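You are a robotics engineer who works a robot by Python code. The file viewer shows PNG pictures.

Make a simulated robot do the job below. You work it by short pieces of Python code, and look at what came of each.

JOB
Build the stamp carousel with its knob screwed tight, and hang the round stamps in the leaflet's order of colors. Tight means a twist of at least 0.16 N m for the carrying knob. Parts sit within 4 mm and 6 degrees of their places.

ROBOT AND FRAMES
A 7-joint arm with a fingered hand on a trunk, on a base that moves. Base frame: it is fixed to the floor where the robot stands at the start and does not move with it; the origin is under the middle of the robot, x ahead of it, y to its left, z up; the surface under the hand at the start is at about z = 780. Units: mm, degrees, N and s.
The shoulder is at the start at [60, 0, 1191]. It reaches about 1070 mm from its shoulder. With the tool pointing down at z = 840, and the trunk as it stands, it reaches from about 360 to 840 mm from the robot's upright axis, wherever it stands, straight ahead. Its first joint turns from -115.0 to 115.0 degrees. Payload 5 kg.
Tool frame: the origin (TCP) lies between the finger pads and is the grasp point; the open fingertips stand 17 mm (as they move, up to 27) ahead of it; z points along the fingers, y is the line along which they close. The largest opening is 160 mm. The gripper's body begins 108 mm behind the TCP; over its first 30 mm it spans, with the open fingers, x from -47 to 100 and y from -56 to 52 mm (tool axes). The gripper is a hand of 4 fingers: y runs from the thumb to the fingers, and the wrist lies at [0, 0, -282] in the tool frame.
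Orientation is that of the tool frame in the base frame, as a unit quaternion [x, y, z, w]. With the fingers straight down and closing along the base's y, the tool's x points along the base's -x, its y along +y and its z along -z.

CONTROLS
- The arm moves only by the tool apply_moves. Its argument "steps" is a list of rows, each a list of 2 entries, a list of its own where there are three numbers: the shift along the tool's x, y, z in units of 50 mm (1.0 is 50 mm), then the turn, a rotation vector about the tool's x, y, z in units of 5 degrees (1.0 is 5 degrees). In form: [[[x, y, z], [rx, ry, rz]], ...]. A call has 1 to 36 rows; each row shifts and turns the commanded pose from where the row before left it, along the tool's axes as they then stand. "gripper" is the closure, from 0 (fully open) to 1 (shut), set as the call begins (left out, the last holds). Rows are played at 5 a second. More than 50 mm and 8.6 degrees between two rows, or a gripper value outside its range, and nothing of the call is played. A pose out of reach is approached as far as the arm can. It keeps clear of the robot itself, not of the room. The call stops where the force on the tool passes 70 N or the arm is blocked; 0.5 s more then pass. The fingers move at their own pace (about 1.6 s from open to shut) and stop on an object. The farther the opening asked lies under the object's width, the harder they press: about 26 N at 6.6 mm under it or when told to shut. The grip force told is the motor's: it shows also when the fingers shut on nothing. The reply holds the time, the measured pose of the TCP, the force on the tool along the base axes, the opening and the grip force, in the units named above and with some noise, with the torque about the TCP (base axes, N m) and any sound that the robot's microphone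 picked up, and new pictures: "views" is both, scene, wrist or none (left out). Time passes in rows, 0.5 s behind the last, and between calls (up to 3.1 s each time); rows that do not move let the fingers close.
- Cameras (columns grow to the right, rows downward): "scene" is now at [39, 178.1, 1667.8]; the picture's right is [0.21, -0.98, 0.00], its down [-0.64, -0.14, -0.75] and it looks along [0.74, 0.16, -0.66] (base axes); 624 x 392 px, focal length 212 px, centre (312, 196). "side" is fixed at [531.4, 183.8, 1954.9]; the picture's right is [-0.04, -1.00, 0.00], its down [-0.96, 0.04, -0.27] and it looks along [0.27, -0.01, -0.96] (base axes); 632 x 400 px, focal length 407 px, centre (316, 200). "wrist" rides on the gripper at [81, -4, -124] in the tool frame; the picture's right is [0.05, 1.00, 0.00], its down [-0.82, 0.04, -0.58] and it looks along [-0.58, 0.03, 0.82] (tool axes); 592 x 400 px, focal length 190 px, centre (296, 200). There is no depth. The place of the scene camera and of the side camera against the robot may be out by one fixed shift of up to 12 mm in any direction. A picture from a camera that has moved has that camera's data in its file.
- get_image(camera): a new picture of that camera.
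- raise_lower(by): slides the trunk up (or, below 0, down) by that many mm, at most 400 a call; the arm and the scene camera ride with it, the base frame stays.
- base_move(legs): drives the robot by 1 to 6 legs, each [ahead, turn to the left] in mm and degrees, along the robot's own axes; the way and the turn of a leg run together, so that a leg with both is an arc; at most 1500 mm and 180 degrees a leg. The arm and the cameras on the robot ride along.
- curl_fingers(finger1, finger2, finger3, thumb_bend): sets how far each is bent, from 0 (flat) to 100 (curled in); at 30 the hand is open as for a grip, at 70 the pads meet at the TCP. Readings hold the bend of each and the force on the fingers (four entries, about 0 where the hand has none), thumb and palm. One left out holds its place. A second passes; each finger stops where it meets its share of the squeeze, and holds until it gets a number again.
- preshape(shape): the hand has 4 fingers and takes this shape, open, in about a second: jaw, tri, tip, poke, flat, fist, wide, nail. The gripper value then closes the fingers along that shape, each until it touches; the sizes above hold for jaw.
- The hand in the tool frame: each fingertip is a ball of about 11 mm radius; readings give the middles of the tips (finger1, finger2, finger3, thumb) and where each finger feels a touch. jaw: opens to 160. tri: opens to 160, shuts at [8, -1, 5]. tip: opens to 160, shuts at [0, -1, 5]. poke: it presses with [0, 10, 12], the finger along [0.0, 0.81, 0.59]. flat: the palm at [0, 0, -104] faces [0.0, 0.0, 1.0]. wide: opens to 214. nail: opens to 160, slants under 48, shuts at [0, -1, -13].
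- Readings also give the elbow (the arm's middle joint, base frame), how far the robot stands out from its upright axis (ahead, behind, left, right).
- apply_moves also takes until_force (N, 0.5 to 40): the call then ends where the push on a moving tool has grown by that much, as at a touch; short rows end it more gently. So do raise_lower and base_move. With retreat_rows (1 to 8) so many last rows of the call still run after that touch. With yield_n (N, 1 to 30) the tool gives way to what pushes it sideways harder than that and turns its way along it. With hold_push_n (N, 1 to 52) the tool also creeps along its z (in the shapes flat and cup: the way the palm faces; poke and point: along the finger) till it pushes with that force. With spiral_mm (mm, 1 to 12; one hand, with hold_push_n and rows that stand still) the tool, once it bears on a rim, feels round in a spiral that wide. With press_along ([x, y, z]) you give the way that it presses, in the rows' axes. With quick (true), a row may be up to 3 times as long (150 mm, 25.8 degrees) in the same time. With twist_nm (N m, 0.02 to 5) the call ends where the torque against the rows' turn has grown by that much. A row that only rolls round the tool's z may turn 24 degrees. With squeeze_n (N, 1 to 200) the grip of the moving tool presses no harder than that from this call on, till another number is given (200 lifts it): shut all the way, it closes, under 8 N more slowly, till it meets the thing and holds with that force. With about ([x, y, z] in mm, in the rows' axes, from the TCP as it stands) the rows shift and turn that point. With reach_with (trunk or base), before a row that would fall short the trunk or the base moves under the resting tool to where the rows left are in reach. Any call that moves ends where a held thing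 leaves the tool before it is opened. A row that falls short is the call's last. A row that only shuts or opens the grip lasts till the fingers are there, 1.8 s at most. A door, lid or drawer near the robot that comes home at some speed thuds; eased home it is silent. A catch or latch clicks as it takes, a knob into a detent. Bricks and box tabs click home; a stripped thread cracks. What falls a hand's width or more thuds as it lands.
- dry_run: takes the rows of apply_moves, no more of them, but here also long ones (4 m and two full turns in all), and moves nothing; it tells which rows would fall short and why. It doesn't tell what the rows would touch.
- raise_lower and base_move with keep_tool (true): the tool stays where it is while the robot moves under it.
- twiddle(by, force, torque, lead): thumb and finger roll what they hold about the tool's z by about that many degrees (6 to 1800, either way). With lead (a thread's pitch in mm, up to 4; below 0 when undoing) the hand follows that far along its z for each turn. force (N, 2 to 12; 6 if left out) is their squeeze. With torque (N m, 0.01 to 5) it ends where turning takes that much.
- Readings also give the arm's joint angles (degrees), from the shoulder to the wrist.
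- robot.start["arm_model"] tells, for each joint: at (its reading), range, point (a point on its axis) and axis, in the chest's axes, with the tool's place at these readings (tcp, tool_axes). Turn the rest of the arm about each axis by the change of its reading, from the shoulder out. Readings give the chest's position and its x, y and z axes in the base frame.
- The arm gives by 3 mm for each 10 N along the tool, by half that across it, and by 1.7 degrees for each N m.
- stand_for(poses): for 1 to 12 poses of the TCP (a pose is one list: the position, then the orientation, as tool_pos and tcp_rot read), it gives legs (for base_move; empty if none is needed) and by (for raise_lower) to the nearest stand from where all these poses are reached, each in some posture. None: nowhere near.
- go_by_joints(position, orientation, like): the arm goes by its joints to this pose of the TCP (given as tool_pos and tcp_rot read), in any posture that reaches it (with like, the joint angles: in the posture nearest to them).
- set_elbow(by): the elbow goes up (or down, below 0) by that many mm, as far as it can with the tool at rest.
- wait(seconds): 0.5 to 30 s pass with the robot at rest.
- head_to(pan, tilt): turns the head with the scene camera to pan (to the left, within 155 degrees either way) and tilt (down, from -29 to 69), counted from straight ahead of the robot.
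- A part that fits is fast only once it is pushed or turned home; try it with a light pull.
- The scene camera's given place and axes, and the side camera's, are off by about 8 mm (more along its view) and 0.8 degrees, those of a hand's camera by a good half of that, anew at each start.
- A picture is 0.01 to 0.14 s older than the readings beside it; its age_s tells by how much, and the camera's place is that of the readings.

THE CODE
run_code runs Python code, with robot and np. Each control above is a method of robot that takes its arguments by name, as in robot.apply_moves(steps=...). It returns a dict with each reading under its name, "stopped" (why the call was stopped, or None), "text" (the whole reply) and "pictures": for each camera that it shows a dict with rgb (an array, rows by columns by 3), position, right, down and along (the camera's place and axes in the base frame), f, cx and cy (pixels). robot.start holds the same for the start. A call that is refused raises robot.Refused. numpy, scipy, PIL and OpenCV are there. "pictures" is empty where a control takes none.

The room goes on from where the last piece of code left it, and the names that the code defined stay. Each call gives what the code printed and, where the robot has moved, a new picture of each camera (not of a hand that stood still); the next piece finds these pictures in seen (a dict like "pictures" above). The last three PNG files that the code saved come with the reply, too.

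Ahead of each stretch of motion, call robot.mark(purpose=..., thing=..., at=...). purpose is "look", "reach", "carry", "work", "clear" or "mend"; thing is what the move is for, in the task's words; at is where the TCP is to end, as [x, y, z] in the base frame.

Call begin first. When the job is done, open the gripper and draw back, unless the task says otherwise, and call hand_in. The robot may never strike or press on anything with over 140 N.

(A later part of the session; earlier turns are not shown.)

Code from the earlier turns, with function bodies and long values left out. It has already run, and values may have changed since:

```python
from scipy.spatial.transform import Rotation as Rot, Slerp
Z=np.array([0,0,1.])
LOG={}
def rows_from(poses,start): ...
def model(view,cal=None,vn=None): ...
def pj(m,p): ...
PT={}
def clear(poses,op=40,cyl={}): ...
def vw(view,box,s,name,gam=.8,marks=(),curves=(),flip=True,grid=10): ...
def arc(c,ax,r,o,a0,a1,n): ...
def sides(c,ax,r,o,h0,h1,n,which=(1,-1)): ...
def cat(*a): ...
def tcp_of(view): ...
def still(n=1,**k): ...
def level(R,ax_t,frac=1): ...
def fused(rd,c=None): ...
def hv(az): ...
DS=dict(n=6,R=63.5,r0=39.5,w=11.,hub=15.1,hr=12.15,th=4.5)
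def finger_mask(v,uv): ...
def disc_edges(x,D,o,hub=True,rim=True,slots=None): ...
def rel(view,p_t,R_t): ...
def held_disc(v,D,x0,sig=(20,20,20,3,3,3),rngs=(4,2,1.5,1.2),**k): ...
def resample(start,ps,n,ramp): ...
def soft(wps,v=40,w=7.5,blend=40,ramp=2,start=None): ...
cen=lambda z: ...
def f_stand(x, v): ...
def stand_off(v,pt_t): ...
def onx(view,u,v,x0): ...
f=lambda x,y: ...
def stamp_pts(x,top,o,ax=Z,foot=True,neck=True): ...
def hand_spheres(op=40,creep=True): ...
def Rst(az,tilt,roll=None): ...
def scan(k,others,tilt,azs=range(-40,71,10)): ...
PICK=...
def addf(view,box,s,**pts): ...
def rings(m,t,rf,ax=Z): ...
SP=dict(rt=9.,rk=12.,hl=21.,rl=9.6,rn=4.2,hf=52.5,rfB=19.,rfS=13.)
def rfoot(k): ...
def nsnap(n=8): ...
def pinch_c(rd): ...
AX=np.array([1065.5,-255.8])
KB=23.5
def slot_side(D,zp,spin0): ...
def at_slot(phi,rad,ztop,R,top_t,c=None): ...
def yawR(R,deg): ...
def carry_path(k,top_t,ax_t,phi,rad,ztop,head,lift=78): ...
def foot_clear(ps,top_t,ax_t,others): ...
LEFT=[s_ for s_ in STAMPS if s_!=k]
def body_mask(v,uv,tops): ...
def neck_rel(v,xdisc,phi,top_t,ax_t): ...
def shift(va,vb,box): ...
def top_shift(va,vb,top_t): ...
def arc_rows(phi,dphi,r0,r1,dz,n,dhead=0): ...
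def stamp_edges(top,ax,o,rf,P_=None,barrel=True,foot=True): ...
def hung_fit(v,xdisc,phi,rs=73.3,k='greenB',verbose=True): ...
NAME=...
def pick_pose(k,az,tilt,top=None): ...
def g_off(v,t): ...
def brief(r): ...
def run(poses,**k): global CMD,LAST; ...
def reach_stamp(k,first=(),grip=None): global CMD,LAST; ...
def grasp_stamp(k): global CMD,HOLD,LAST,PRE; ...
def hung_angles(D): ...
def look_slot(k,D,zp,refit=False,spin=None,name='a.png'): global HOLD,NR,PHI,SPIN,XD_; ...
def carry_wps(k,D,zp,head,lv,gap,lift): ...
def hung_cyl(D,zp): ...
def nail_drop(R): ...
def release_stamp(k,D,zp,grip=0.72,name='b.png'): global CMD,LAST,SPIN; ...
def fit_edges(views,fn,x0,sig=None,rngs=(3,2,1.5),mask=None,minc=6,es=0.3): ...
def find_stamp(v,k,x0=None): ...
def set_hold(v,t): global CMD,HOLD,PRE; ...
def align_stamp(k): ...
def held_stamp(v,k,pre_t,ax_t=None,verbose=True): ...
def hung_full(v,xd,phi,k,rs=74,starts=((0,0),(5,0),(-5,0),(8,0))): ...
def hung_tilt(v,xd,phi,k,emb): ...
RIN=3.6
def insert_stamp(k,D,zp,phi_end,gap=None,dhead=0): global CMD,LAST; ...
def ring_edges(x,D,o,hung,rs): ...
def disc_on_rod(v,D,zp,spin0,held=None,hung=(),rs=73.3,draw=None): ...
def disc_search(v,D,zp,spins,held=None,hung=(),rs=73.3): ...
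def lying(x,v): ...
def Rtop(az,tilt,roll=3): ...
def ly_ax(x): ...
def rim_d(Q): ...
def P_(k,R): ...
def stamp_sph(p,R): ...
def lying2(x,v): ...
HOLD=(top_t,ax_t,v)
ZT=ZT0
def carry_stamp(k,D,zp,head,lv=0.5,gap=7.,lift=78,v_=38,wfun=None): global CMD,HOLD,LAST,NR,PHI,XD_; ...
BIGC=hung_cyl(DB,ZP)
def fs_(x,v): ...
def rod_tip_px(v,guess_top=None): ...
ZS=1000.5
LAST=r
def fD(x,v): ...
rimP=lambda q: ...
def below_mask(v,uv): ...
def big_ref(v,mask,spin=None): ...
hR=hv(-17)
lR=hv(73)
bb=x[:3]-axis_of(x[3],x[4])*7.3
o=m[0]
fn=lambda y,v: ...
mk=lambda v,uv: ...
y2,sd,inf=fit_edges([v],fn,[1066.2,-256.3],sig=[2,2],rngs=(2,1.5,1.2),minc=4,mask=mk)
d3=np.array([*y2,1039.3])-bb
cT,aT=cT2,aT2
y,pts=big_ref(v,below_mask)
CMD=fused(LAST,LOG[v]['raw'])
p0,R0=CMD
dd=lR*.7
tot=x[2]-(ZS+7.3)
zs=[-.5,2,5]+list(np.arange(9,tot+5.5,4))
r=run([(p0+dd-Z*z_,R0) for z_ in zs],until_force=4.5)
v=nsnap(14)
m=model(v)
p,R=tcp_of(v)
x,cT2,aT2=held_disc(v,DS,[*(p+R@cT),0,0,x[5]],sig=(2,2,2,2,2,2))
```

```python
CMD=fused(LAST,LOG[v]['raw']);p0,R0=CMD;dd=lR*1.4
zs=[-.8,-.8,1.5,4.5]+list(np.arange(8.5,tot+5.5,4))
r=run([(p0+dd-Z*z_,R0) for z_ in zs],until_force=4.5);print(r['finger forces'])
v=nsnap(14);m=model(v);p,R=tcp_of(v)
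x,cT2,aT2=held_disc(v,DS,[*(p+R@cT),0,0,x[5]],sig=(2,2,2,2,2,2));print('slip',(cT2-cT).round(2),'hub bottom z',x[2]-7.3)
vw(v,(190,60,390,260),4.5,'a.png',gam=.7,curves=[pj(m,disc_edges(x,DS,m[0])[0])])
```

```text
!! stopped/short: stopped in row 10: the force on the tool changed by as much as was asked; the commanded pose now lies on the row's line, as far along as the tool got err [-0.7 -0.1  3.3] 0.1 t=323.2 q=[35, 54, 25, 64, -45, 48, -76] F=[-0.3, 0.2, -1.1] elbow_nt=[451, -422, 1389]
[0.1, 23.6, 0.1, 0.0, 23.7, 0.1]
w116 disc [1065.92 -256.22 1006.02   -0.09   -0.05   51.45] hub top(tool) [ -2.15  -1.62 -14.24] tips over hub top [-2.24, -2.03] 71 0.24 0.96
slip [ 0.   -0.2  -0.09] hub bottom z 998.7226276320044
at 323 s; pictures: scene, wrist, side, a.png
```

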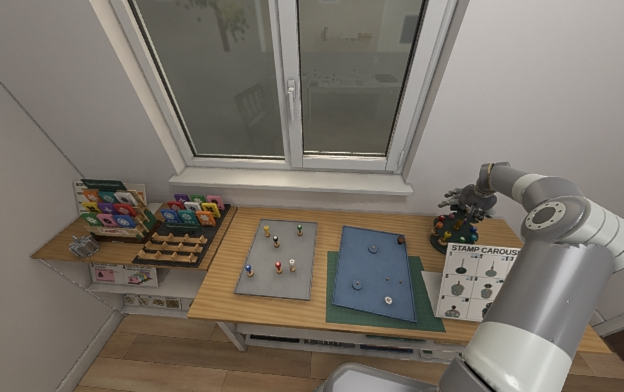

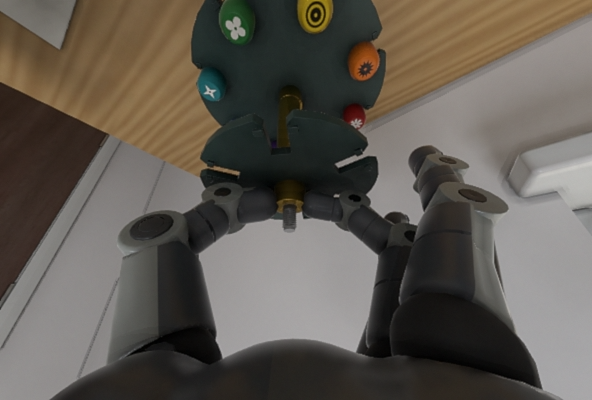

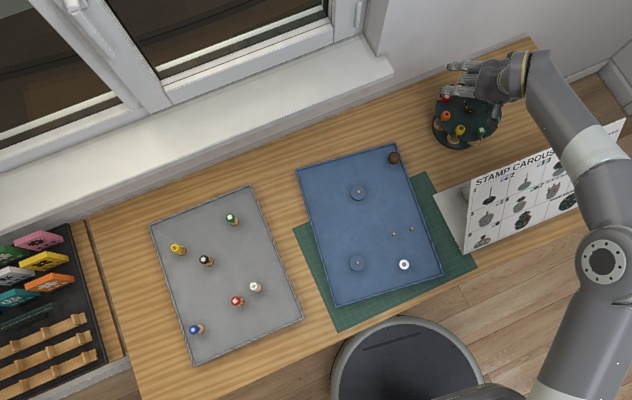

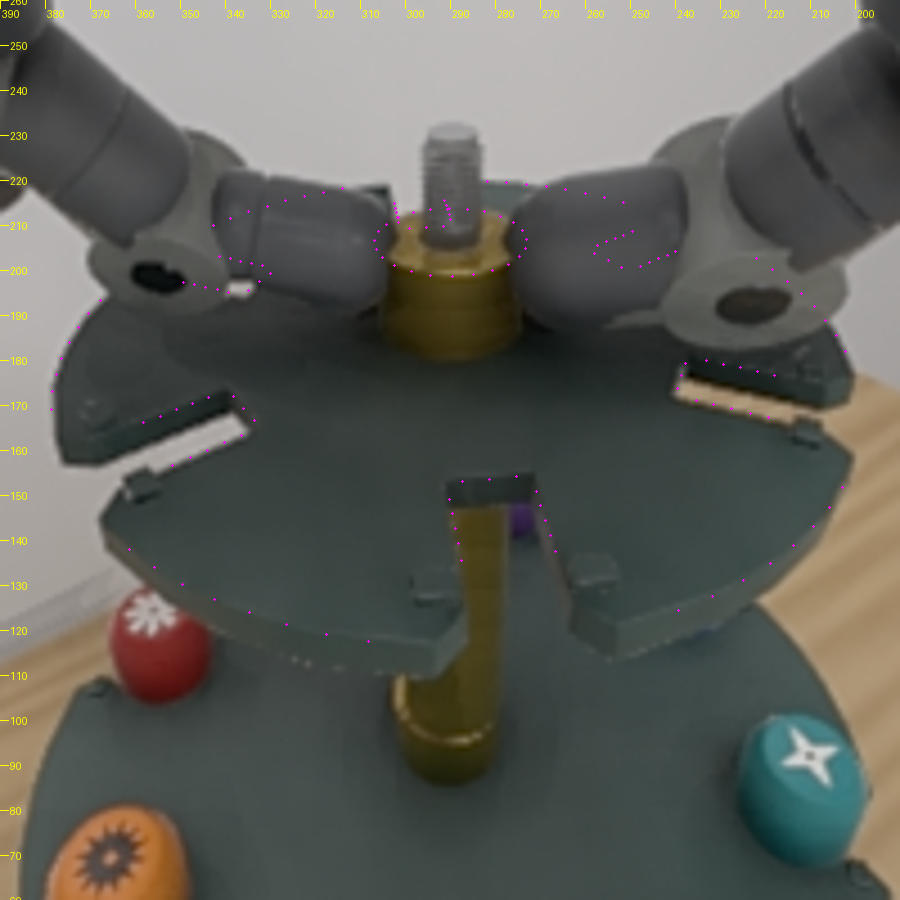

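```python
CMD=fused(LAST,LOG[v]['raw']);p0,R0=CMD;ZP2=1006.1;SPIN=x[5];OFF=120;RING=[];ROLL=0;GH=10.
def hung_angles(D): return [OFF+360/D['n']*i for i in range(len(RING))]
def look_slot(k,D,zp,refit=False,spin=None,name='a.png',span=12):
    global HOLD,XD_,NR,PHI,SPIN
    v=nsnap(10);top_t,ax_t,v0=HOLD
    if refit: top_t,ax_t,E=held_stamp(v,k,top_t,ax_t);HOLD=(top_t,ax_t,v)
    else: print('  top shift',top_shift(v0,v,top_t))
    rs=D['r0']+5.6;s0=SPIN if spin is None else spin
    s0=disc_search(v,D,zp,s0+np.arange(-span,span+.1,1),(top_t,ax_t),hung_angles(D),rs)
    XD_,inf=disc_on_rod(v,D,zp,s0,(top_t,ax_t),hung_angles(D),rs);SPIN=XD_[5]
    PHI=SPIN+OFF+360/D['n']*len(RING);NR=neck_rel(v,XD_,PHI,top_t,ax_t);print('  slot at %.1f'%PHI)
    p,R=tcp_of(v);m=model(v);E=stamp_edges(p+R@top_t,R@ax_t,m[0],rfoot(k))[0]
    vw(v,(190,110,390,270),6,name,gam=.7,curves=[pj(m,disc_edges(XD_,D,m[0])[0]),pj(m,E)])
def carry_wps(k,D,zp,head,lv,gap,lift):
    top_t,ax_t,v0=HOLD
    phi=SPIN+OFF+360/D['n']*len(RING)
    p0,R0=CMD;Re=level(yawR(R0,head-PICK[k][0]),ax_t,lv)
    pe,_=at_slot(phi,D['R']+19,zp+KB+gap,Re,top_t)
    Rv=yawR(Re,-5);Rm=R0@Rot.from_rotvec(Rot.from_matrix(R0.T@Rv).as_rotvec()*.85).as_matrix();via=np.array([885,-50,0.])
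    zc=p0[2]+lift+14;u=np.array([*(via-p0)[:2],0]);u/=np.linalg.norm(u)
    pm,_=at_slot(phi-14,D['R']+52,zp+KB+gap+2,Rv,top_t)
    return [(p0+Z*(lift-12),R0),(np.array([*(p0+u*35)[:2],zc]),R0),(np.array([*via[:2],pe[2]-2]),Rm),(pm,Rv),(pe,Re)],phi,Re
def reach_stamp(k,first=(),grip=None):
    global CMD,LAST
    pg,Rg=pick_pose(k,*PICK[k]);CMD=fused(LAST);p0,R0=CMD
    robot.mark(purpose='reach',thing=NAME[k]+' stamp',at=pg.round().tolist())
    u=np.array([*(np.array([880,-20])-pg[:2]),0]);u/=np.linalg.norm(u)
    Rm=R0@Rot.from_rotvec(Rot.from_matrix(R0.T@Rg).as_rotvec()*.3).as_matrix()
    wps=list(first)+[(np.array([905,-60,p0[2]-12]),Rm),(pg+Z*72+u*55,Rg),(pg+Z*36,Rg)]
    ps=soft(wps,v=48,w=8,blend=35,ramp=2)
    cl=clear(ps,45,dict({s_:(PT[s_],12) for s_ in LEFT},**hung_cyl(DS,ZP2)));cl={a:b[0] for a,b in cl.items() if b[0]<30};print(len(ps),'rows',cl)
    assert min(list(cl.values())+[99])>5
    dr=robot.dry_run(steps=rows_from(ps+[(pg,Rg)],CMD));assert 'every row' in dr['text'],dr['text']
    r=run(ps,**({} if grip is None else dict(gripper=grip)));assert not r.get('short')
def grip_stamp(k):
    global HOLD,CMD
    r=still(2,gripper=1.0,squeeze_n=10)
    if r['finger forces'][1]<6:r=still(3)
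    print(' grip',r['fingertips'][1],r['fingertips'][3],r['finger forces']);assert r['finger forces'][1]>6
    v=nsnap(10);top_t,ax_t,E=held_stamp(v,k,None,None);HOLD=(top_t,ax_t,v);CMD=fused(LAST,LOG[v]['raw'])
    vw(v,(230,115,350,225),6,'b.png',gam=.7,curves=[pj(model(v),E)])
    return r['fingertips'][1][1]-r['fingertips'][3][1]
end=p0+Z*48-hR*25
robot.mark(purpose='clear',thing='small disc',at=end.round().tolist())
r=run([(p0+Z*.3,R0),(p0+Z*1.5,R0),(p0+Z*7,R0),(p0+Z*20,R0),(p0+Z*35-hR*7,R0),(p0+Z*45-hR*18,R0),(end,R0)],gripper=0.76)
v=nsnap(12);m=model(v)
s0=disc_search(v,DS,ZP2,SPIN+np.arange(-25,25.1,1));xd,inf=disc_on_rod(v,DS,ZP2,s0);SPIN=xd[5];print('slot',SPIN+OFF)
vw(v,(190,70,390,230),6,'a.png',gam=.7,curves=[pj(m,disc_edges(xd,DS,m[0])[0])])
orderS=['yellowS','blueS','greenS','white','redS','black']
for i,k in enumerate(orderS):
    print(k,scan(k,orderS[i+1:],12,range(-30,41,10)))
```

```text
err [0.7 1.2 1. ] 0.1 t=326.2 q=[36, 47, 25, 70, -44, 50, -76] F=[-0.2, 0.4, -0.6] elbow_nt=[429, -410, 1427]
w117 disc [1065.6 -256.1 1006.7    0.1   -0.    51.5] sd [0.2 0.1 0.2 0.2 0.2 0.1] 130 0.2 0.98
slot 171.53245126551542
yellowS [(-30, 16, np.False_, 90, 784), (-20, 15, np.False_, 89, 784), (-10, 15, np.False_, 87, 784), (0, 18, np.False_, 86, 784), (10, 23, np.False_, 84, 784), (20, 29, np.False_, 83, 784), (30, 36, np.False_, 82, 784), (40, 43, np.False_, 74, 780)]
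blueS [(-30, 88, np.True_, 69, 703), (-20, 81, np.True_, 64, 693), (-10, 74, np.True_, 60, 682), (0, 68, np.True_, 56, 672), (10, 63, np.True_, 52, 662), (20, 57, np.True_, 48, 653), (30, 52, np.True_, 44, 645), (40, 50, np.True_, 41, 639)]
greenS [(-30, 87, np.True_, 77, 760), (-20, 84, np.True_, 71, 750), (-10, 71, np.True_, 66, 740), (0, 59, np.True_, 61, 731), (10, 43, np.True_, 57, 724), (20, 25, np.True_, 54, 718), (30, 8, np.True_, 52, 713), (40, -11, np.True_, 50, 711)]
white [(-30, 17, np.True_, 49, 598), (-20, 8, np.True_, 46, 588), (-10, 13, np.True_, 42, 578), (0, 5, np.True_, 38, 568), (10, -3, np.True_, 35, 560), (20, -9, np.True_, 31, 552), (30, -9, np.True_, 28, 546), (40, -9, np.True_, 26, 542)]
redS [(-30, 8, np.True_, 54, 626), (-20, 28, np.True_, 50, 616), (-10, 49, np.True_, 47, 606), (0, 69, np.True_, 43, 596), (10, 87, np.True_, 39, 587), (20, 99, np.True_, 36, 579), (30, 99, np.True_, 32, 572), (40, 99, np.True_, 30, 567)]
black [(-30, 99, np.True_, 77, 753), (-20, 99, np.True_, 72, 742), (-10, 99, np.True_, 66, 732), (0, 99, np.True_, 62, 723), (10, 99, np.True_, 58, 714), (20, 99, np.True_, 54, 706), (30, 99, np.True_, 51, 700), (40, 99, np.True_, 48, 696)]
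at 326 s; pictures: scene, wrist, side, a.png
```

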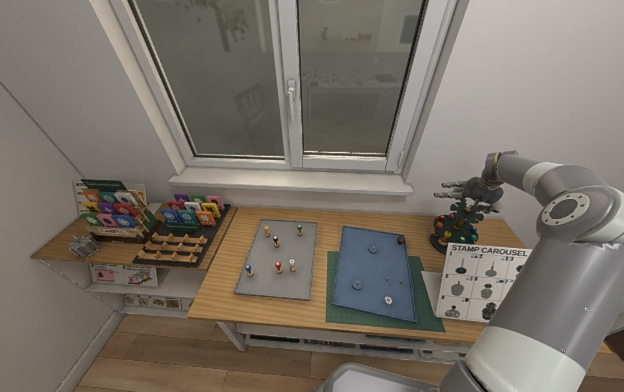

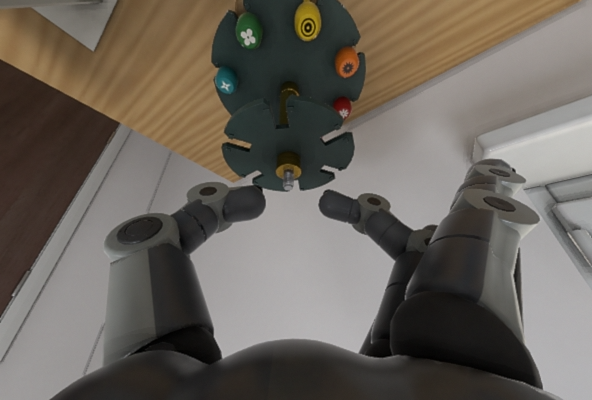

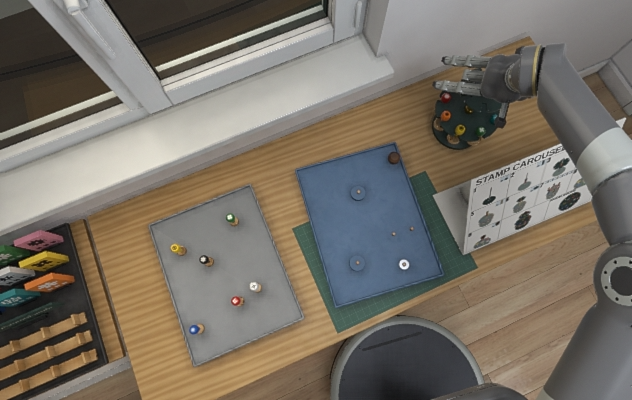

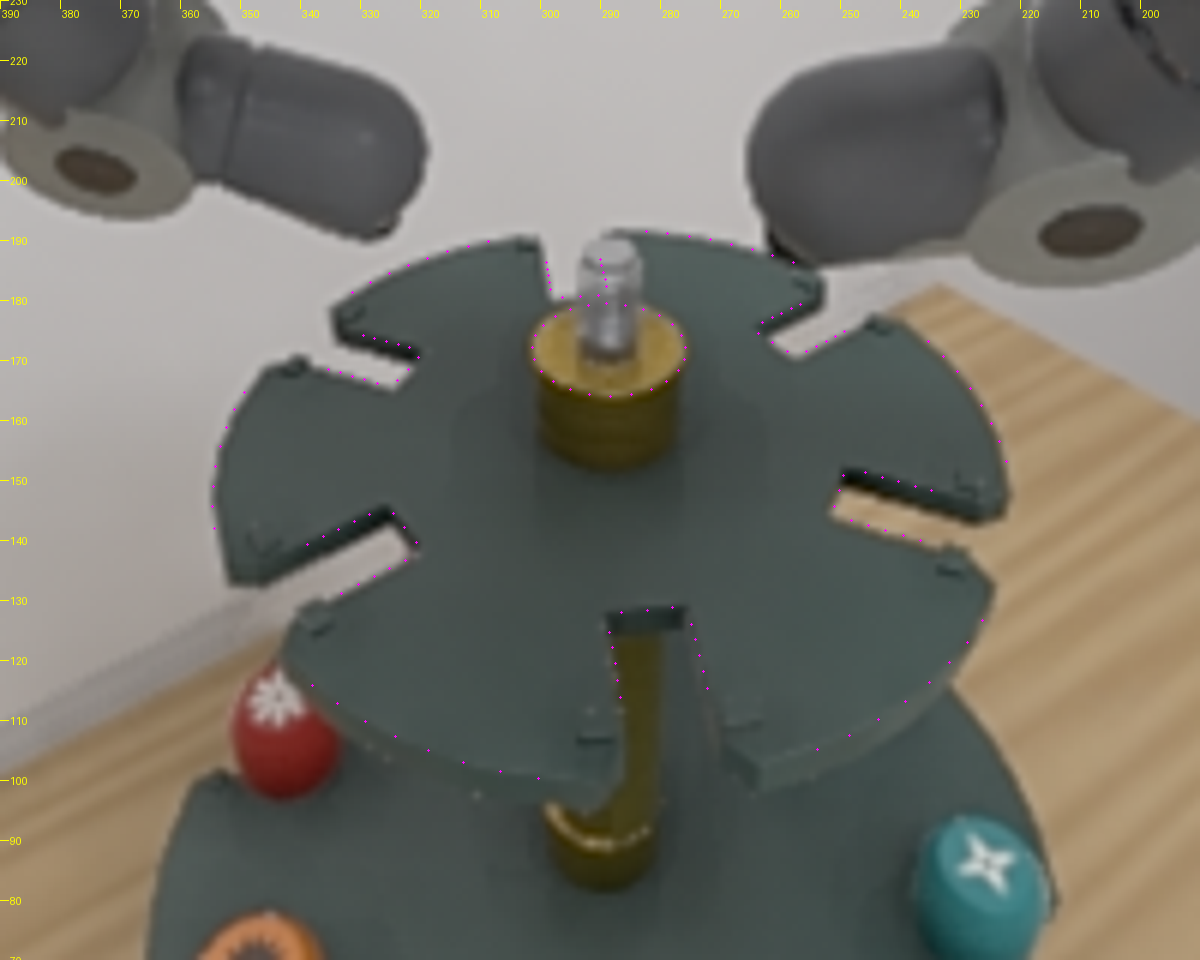

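```python
ZP2=1006.4
print(scan('yellowS',orderS[1:],22,range(0,41,10)))
PICK.update(yellowS=(20,22),blueS=(5,12),greenS=(0,12),white=(-28,12),redS=(5,12),black=(0,12))
BIGC['discS']=(np.array([*AX,ZP2]),63)
robot.mark(purpose='reach',thing='small yellow stamp',at=pick_pose('yellowS',*PICK['yellowS'])[0].round().tolist())
r=robot.preshape(shape='tip');LAST=r
print(LEFT)
reach_stamp('yellowS',grip=0.72)
v=nsnap(10);m=model(v)
x,sd,inf=fit_edges([v],lambda x,v:stamp_edges([x[0],x[1],ZT],Z,model(v)[0],x[2]),[*PT['yellowS'][:2]+[2,.5],13],sig=[4,4,2],rngs=(3,2,1.3),minc=5,mask=finger_mask);print(x,PT['yellowS'],inf['n'],inf['med'],inf['inl'])
vw(v,(230,80,350,200),7,'a.png',gam=.7,curves=[pj(m,stamp_edges([x[0],x[1],ZT],Z,m[0],x[2])[0])])
```

```text
[(0, 16, np.False_, 83, 784), (10, 20, np.True_, 67, 770), (20, 25, np.True_, 58, 756), (30, 32, np.True_, 51, 744), (40, 39, np.True_, 46, 736)]
['white', 'redS', 'black', 'yellowS', 'blueS', 'greenS']
22 rows {'rod': 20, 'yellowS': 19}
 err [-2.9 -1.3 -0.6] 0.4 t=332.0 q=[-40, 72, 23, 46, -62, 63, -46] F=[0.2, 0.2, 0.0] elbow_nt=[509, 4, 1275]
[712.136 575.112  12.559] [711.064 573.42  856.965] 83 0.25953452416157097 0.891566265060241
at 332 s; pictures: scene, wrist, side, a.png
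```

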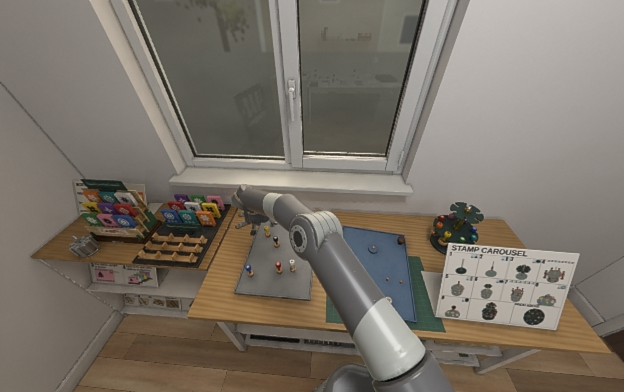

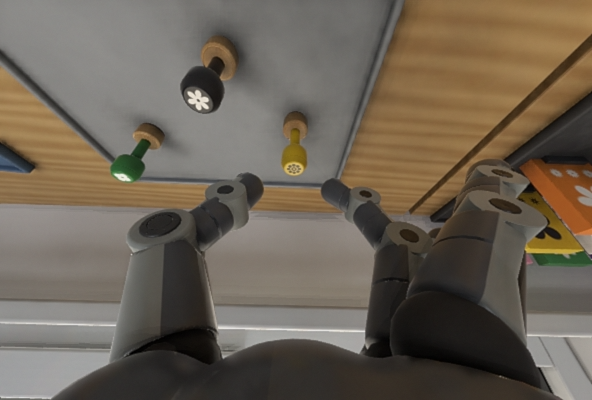

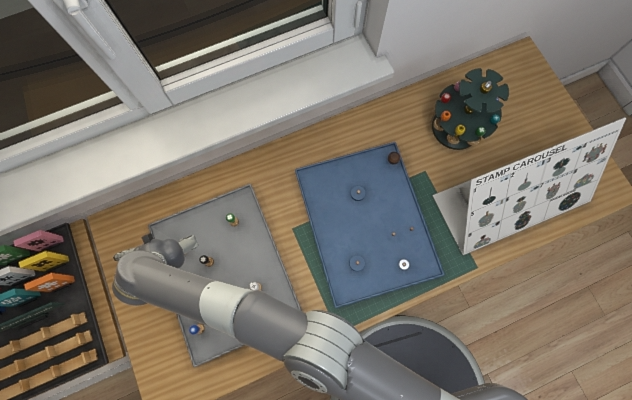

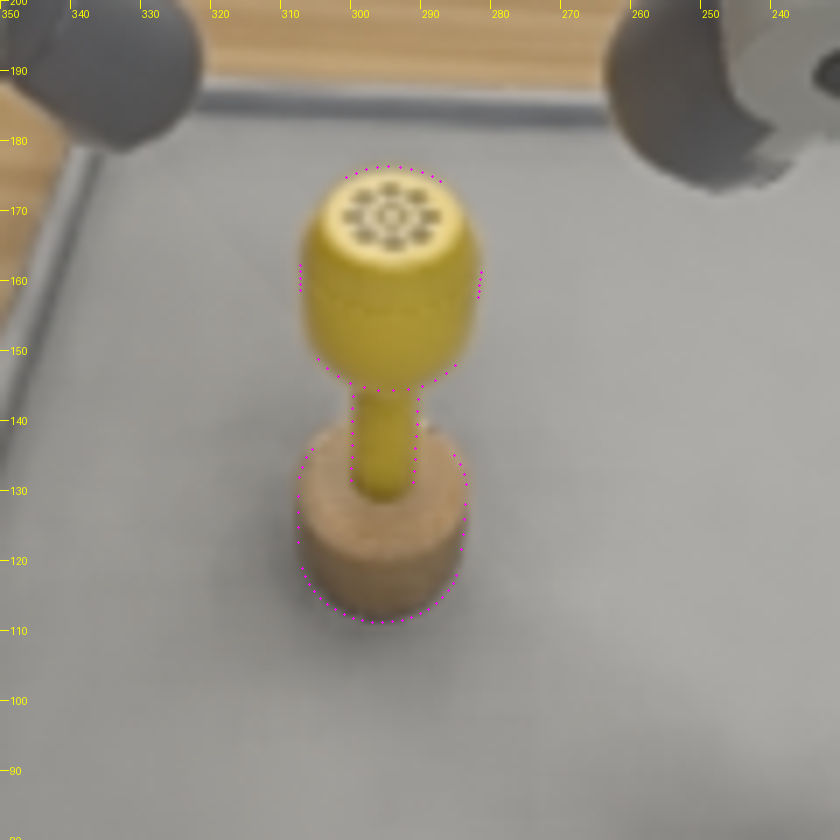

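```python
SP['rfS']=12.6;GS=np.array([0,-1.6,5.])
v=align_stamp('yellowS')
w=grip_stamp('yellowS');print(w)
```

```text
w119 yellowS vs map [1.1 1.7] 84 0.26 0.89
  knob from pinch: ahead 4.6 left 2.1 up -35.3
 err [-2.9 -0.8 -2.6] 0.3 t=333.2 q=[-41, 76, 23, 41, -62, 62, -46] F=[0.8, 0.7, 0.3] elbow_nt=[513, 12, 1245]
w120 yellowS vs map [1.6 1.6] 86 0.19 0.92
  knob from pinch: ahead 0.5 left -1.7 up 0.8
 err [-0.2  0.4 -1. ] 0.0 t=335.3 q=[-41, 76, 23, 41, -62, 62, -46] F=[0.4, -0.2, -0.3] elbow_nt=[513, 12, 1245]
 grip [-0.1, 18.8, 6.0] [-0.6, -22.6, 3.5] [0.1, 8.4, 0.0, 0.0, 8.5, 0.0]
w121 yellowS top [711.2 578.3 857.3] d [-0.  -0.7 -0.3] pinch y -0.7 lean ahead -0.1 left 2.4 74 0.15 0.97 | alts [(68, np.float64(-0.1)), (68, np.float64(-0.2)), (68, np.float64(-0.2)), (54, np.float64(-2.2)), (49, np.float64(4.8))]
41.400000000000006
at 335 s; pictures: scene, wrist, side, b.png
```

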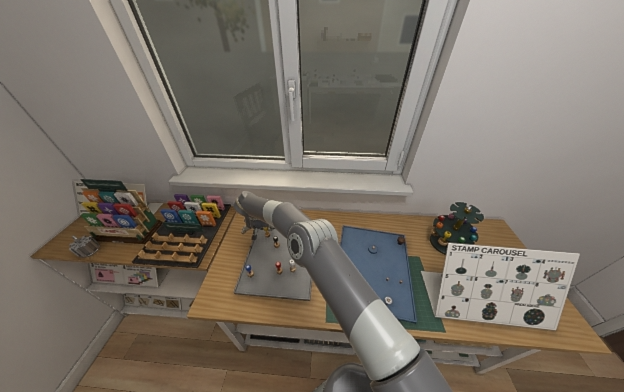

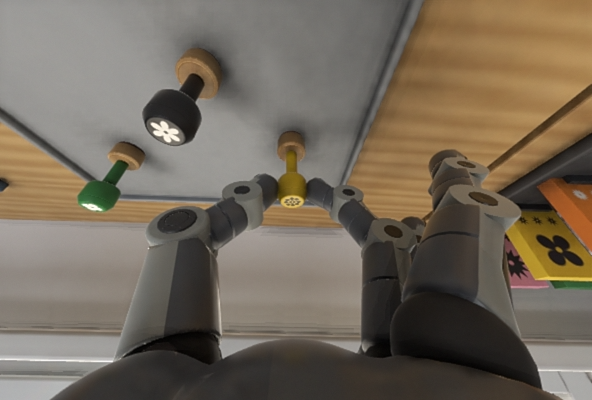

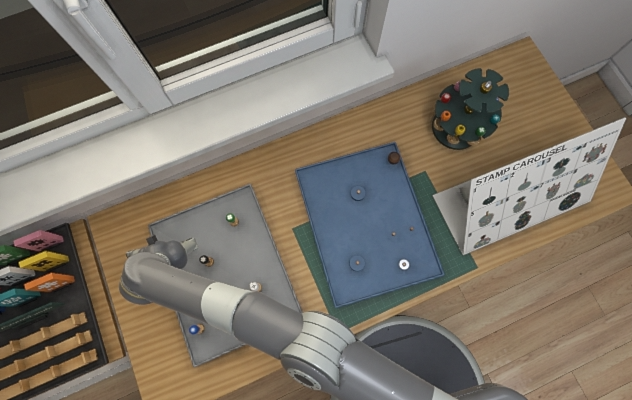

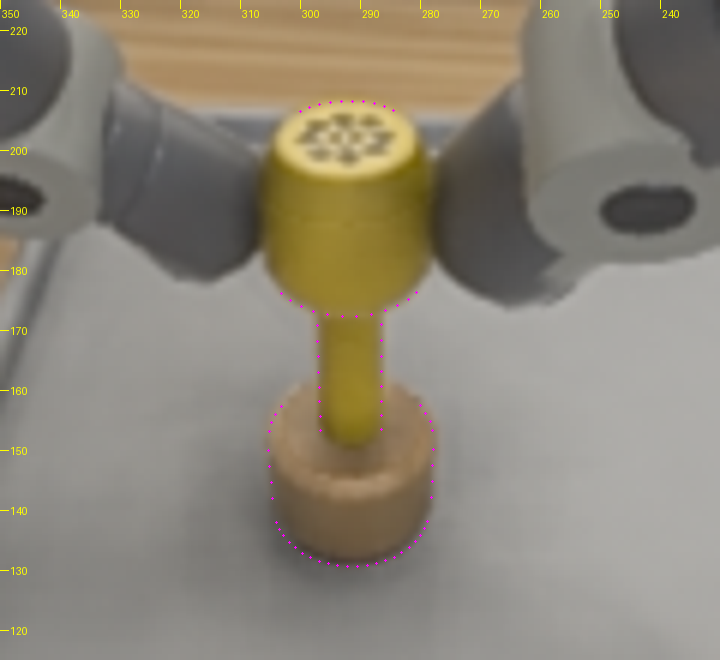

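```python
carry_stamp('yellowS',DS,ZP2,-2,lv=0.5,gap=7.5,lift=80,v_=40)
```

```text
27 rows {} foot 26
 err [-1.5  2.8  1. ] 0.2 t=341.2 q=[46, 43, 33, 83, -40, 46, -93] F=[-0.4, -0.7, 0.4] elbow_nt=[383, -431, 1449]
 grip [-0.1, 18.8, 6.0] [-0.6, -22.6, 3.5] [0.1, 7.9, 0.1, 0.1, 7.9, 0.1]
  top shift (array([ 0.15, -0.17], dtype=float32), 0.81)
w122 disc [1064.8 -256.7 1006.8   -0.4    0.1   50.7] sd [0.9 0.2 0.4 0.2 0.2 0.4] 66 0.16 0.98
  neck radial 83.7 tangential -1.2 | knob radial 83.8, over plate 7.1
  slot at 170.7
at 341 s; pictures: scene, wrist, side, a.png
```

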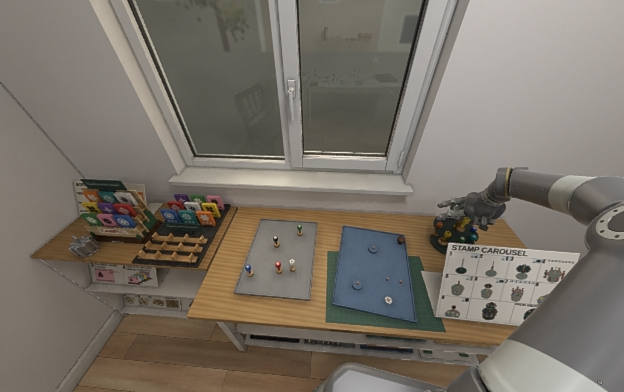

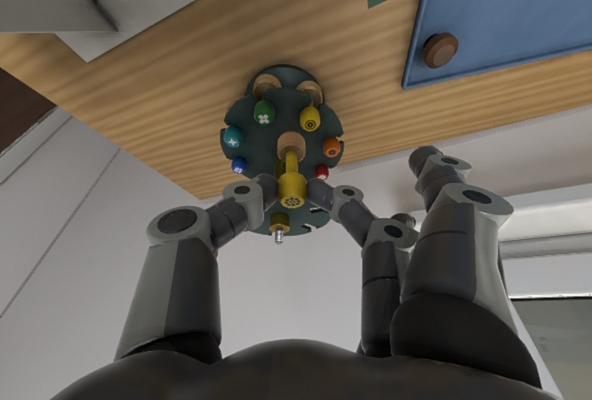

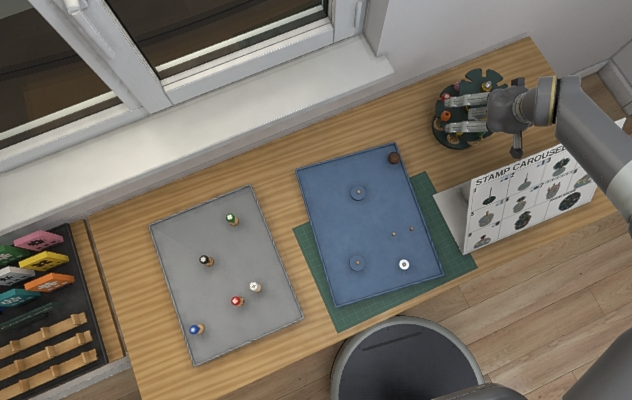

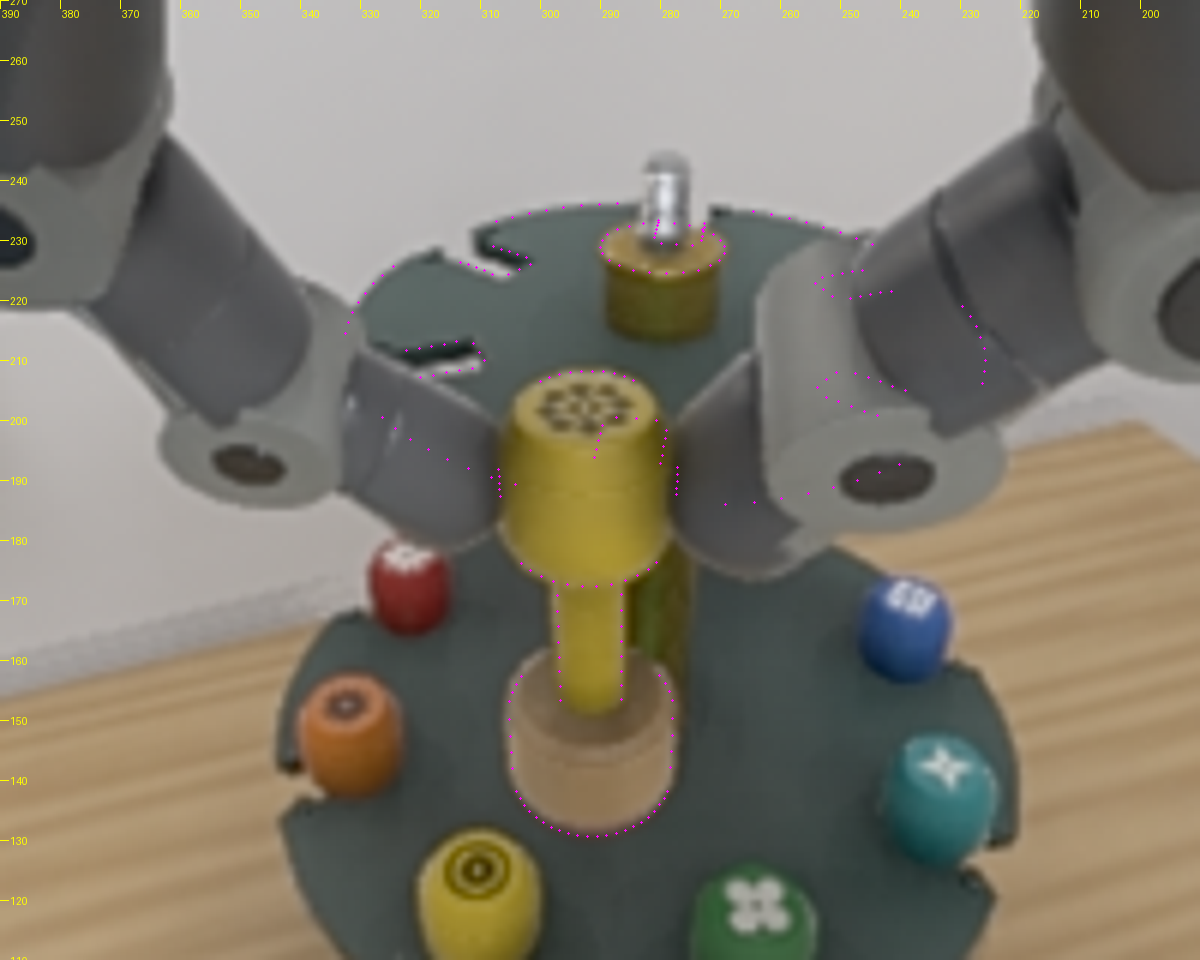

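```python
HUBS={'hubS':(np.array([*AX,ZP2+16]),12.2)}
def insert_stamp(k,D,zp,phi_end,gap=None,dhead=0):
    global CMD,LAST
    top_t,ax_t,_=HOLD;p0,R0=CMD;e=hv(PHI);tt=hv(PHI+90);nd=nail_drop(R0)
    gap=max(6.5,nd+4.5) if gap is None else gap;gend=max(2.5,nd+2.3)
    rin=D['r0']+RIN;L=(NR['krad']+NR['rad'])/2-rin-.7
    pa=p0-tt*NR['tan']+Z*(gap-NR['gap'])
    ps=[(p0+(pa-p0)*f_-e*d,R0) for f_,d in((.5,2),(.9,5.5),(1,10))]+[(pa-e*d,R0) for d in np.linspace(10,L,6)[1:]]
    keep=CMD;CMD=ps[-1];dphi=phi_end-PHI
    n=int(np.ceil(abs(np.radians(dphi))*rin/5.5))+1
    ar=arc_rows(PHI,dphi,rin+.7,rin,gend-gap,max(n,4),dhead) if abs(dphi)>3 else [(CMD[0]+Z*(gend-gap)-e*.7,R0)]
    CMD=keep
    cl=clear(ps,22,dict(hung_cyl(D,zp),**HUBS));cl2=clear(ar,22,HUBS);print('nail under knob %.1f'%nd,{a:b for a,b in cl.items() if b[0]<20},{a:b for a,b in cl2.items() if b[0]<20})
    assert min([99]+[b[0] for a,b in cl.items()])>-3 and min([99]+[b[0] for a,b in cl2.items()])>1
    dr=robot.dry_run(steps=rows_from(ps+ar,CMD));assert 'every row' in dr['text'],dr['text']
    r=run(ps,until_force=3);assert not r.get('short')
    if abs(dphi)>3:robot.mark(purpose='work',thing='turn the disc to its next slot by the %s stamp'%NAME[k],at=ar[-1][0].round().tolist())
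    r=run(ar);assert not r.get('short')
    look_slot(k,D,zp,spin=SPIN+dphi+(3 if abs(dphi)>3 else 0))
    return gend
def release_stamp(k,D,zp,grip=0.75,name='b.png',up=40,back=20):
    global CMD,LAST,SPIN,XH
    p0,R0=CMD;a=R0[:,1].copy();a[2]=0;a/=np.linalg.norm(a);hd_=np.cross(a,Z)
    end=p0+Z*up-hd_*back
    robot.mark(purpose='clear',thing=NAME[k]+' stamp',at=end.round().tolist())
    r=run([(p0+Z*.2,R0),(p0+Z*.8,R0),(p0+Z*5,R0),(p0+Z*16-hd_*1,R0),(p0+Z*up*.72-hd_*back*.35,R0),(p0+Z*up*.93-hd_*back*.78,R0),(end,R0)],gripper=grip)
    RING.append(k);v=nsnap(10);rs=D['r0']+5.6
    s0=disc_search(v,D,zp,SPIN+np.arange(-20,20.1,1),None,hung_angles(D),rs)
    x,inf=disc_on_rod(v,D,zp,s0,None,hung_angles(D),rs);print('  disc turned by %.1f on release; next slot %.1f'%(x[5]-SPIN,x[5]+OFF+60*len(RING)));SPIN=x[5];XH=x
    m=model(v);Es=[]
    xh_,E=hung_full(v,x,SPIN+hung_angles(D)[-1],k,rs=rs,starts=((0,0),(4,0),(-3,0)));Es.append(pj(m,E))
    vw(v,(190,90,370,240),6,name,gam=.7,curves=[pj(m,disc_edges(x,D,m[0])[0])]+Es)
insert_stamp('yellowS',DS,ZP2,116,dhead=-21)
```

```text
nail under knob 2.8 {} {'rod': (10, 8, 6), 'hubS': (3, 8, 6)}
 err [-2.1 -0.9  1.2] 0.3 t=343.6 q=[43, 49, 32, 72, -41, 52, -97] F=[0.5, -0.1, -0.5] elbow_nt=[407, -439, 1416]
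 err [-2.4  0.6  1.7] 0.3 t=345.8 q=[30, 50, 21, 66, -44, 56, -71] F=[-1.0, 1.6, 0.3] elbow_nt=[458, -392, 1408]
  top shift None
w123 disc [1064.8 -255.1 1006.8   -0.1    0.4    5. ] sd [0.3 0.3 0.3 0.4 0.2 0.3] 43 0.21 0.93
  neck radial 37.8 tangential -3.3 | knob radial 37.9, over plate 6.3
  slot at 125.0
at 346 s; pictures: scene, wrist, side, a.png
```

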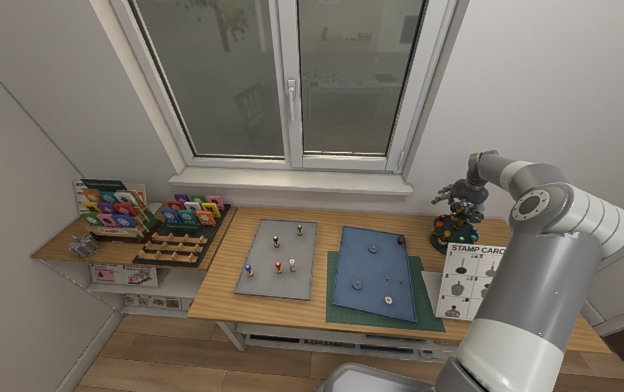

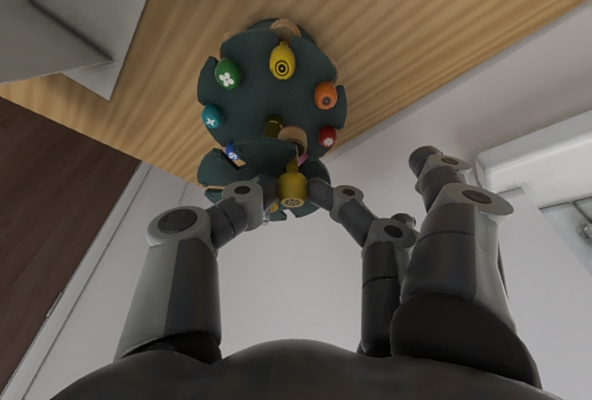

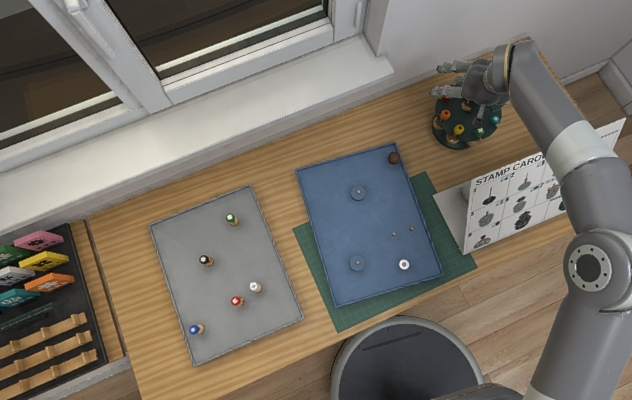

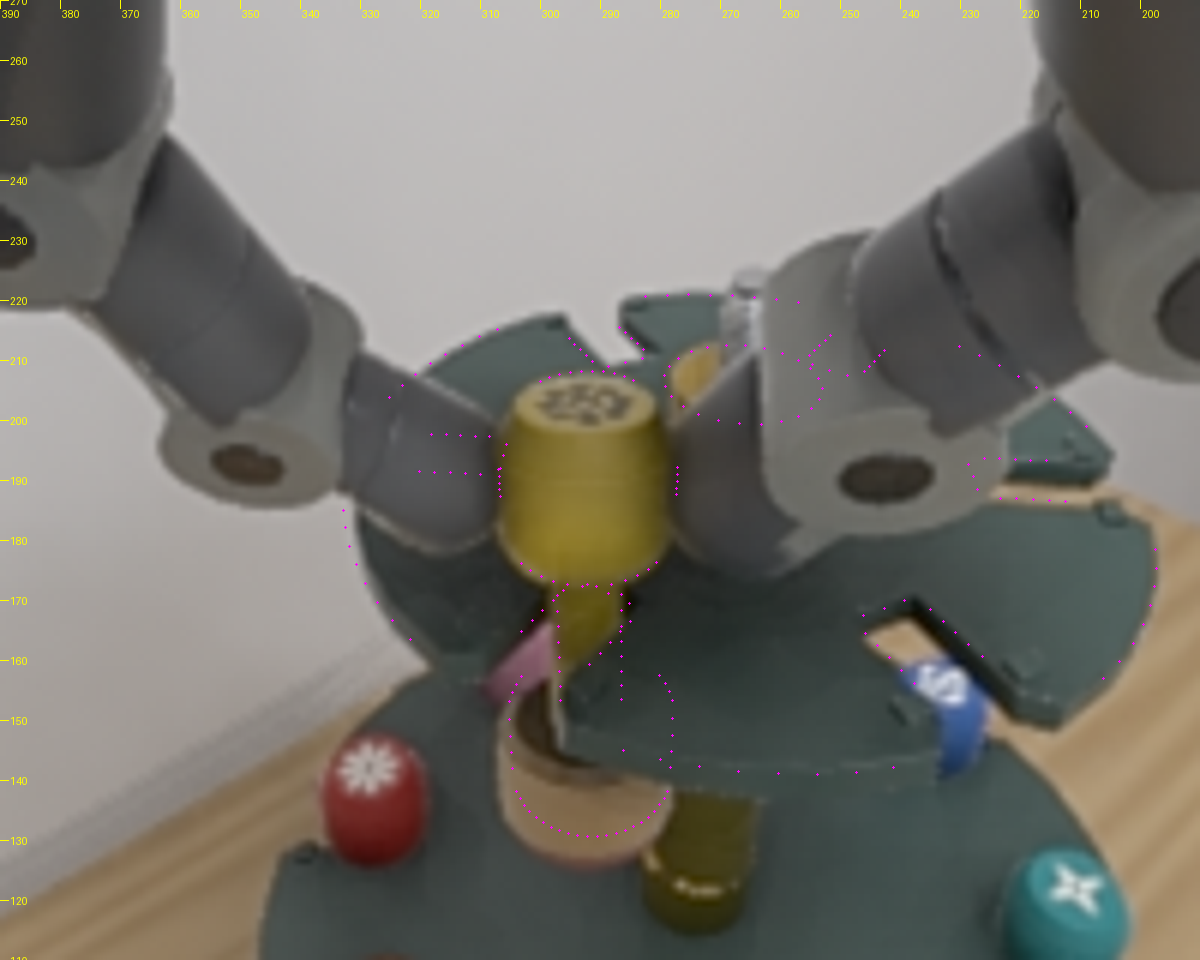

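```python
p0,R0=CMD
r=run([(p0+hv(PHI)*1.6-Z*2.0,R0)])
release_stamp('yellowS',DS,ZP2)
```

```text
err [-1.6  0.3  0.9] 0.3 t=346.3 q=[30, 50, 21, 66, -44, 56, -70] F=[-1.1, 0.7, -0.2] elbow_nt=[457, -393, 1409]
 err [-3.   0.9  1. ] 0.2 t=349.1 q=[30, 44, 22, 70, -43, 57, -71] F=[0.3, 0.4, 0.6] elbow_nt=[437, -381, 1437]
w124 disc [1065.8 -256.1 1007.1   -0.5    0.2    2.6] sd [0.3 0.2 0.3 0.3 0.2 0.3] 78 0.17 0.97
  disc turned by -2.4 on release; next slot 182.6
[44.8 -0.1 -0.2 -1.5  1.5] [0.4 0.3 0.5 0.3 0.3] 59 0.21 0.95
[44.8 -0.1 -0.2 -1.5  1.5] [0.4 0.3 0.5 0.3 0.3] 59 0.21 0.95
[44.8 -0.1 -0.2 -1.5  1.5] [0.4 0.3 0.5 0.3 0.3] 59 0.21 0.95
at 349 s; pictures: scene, wrist, side, b.png
```

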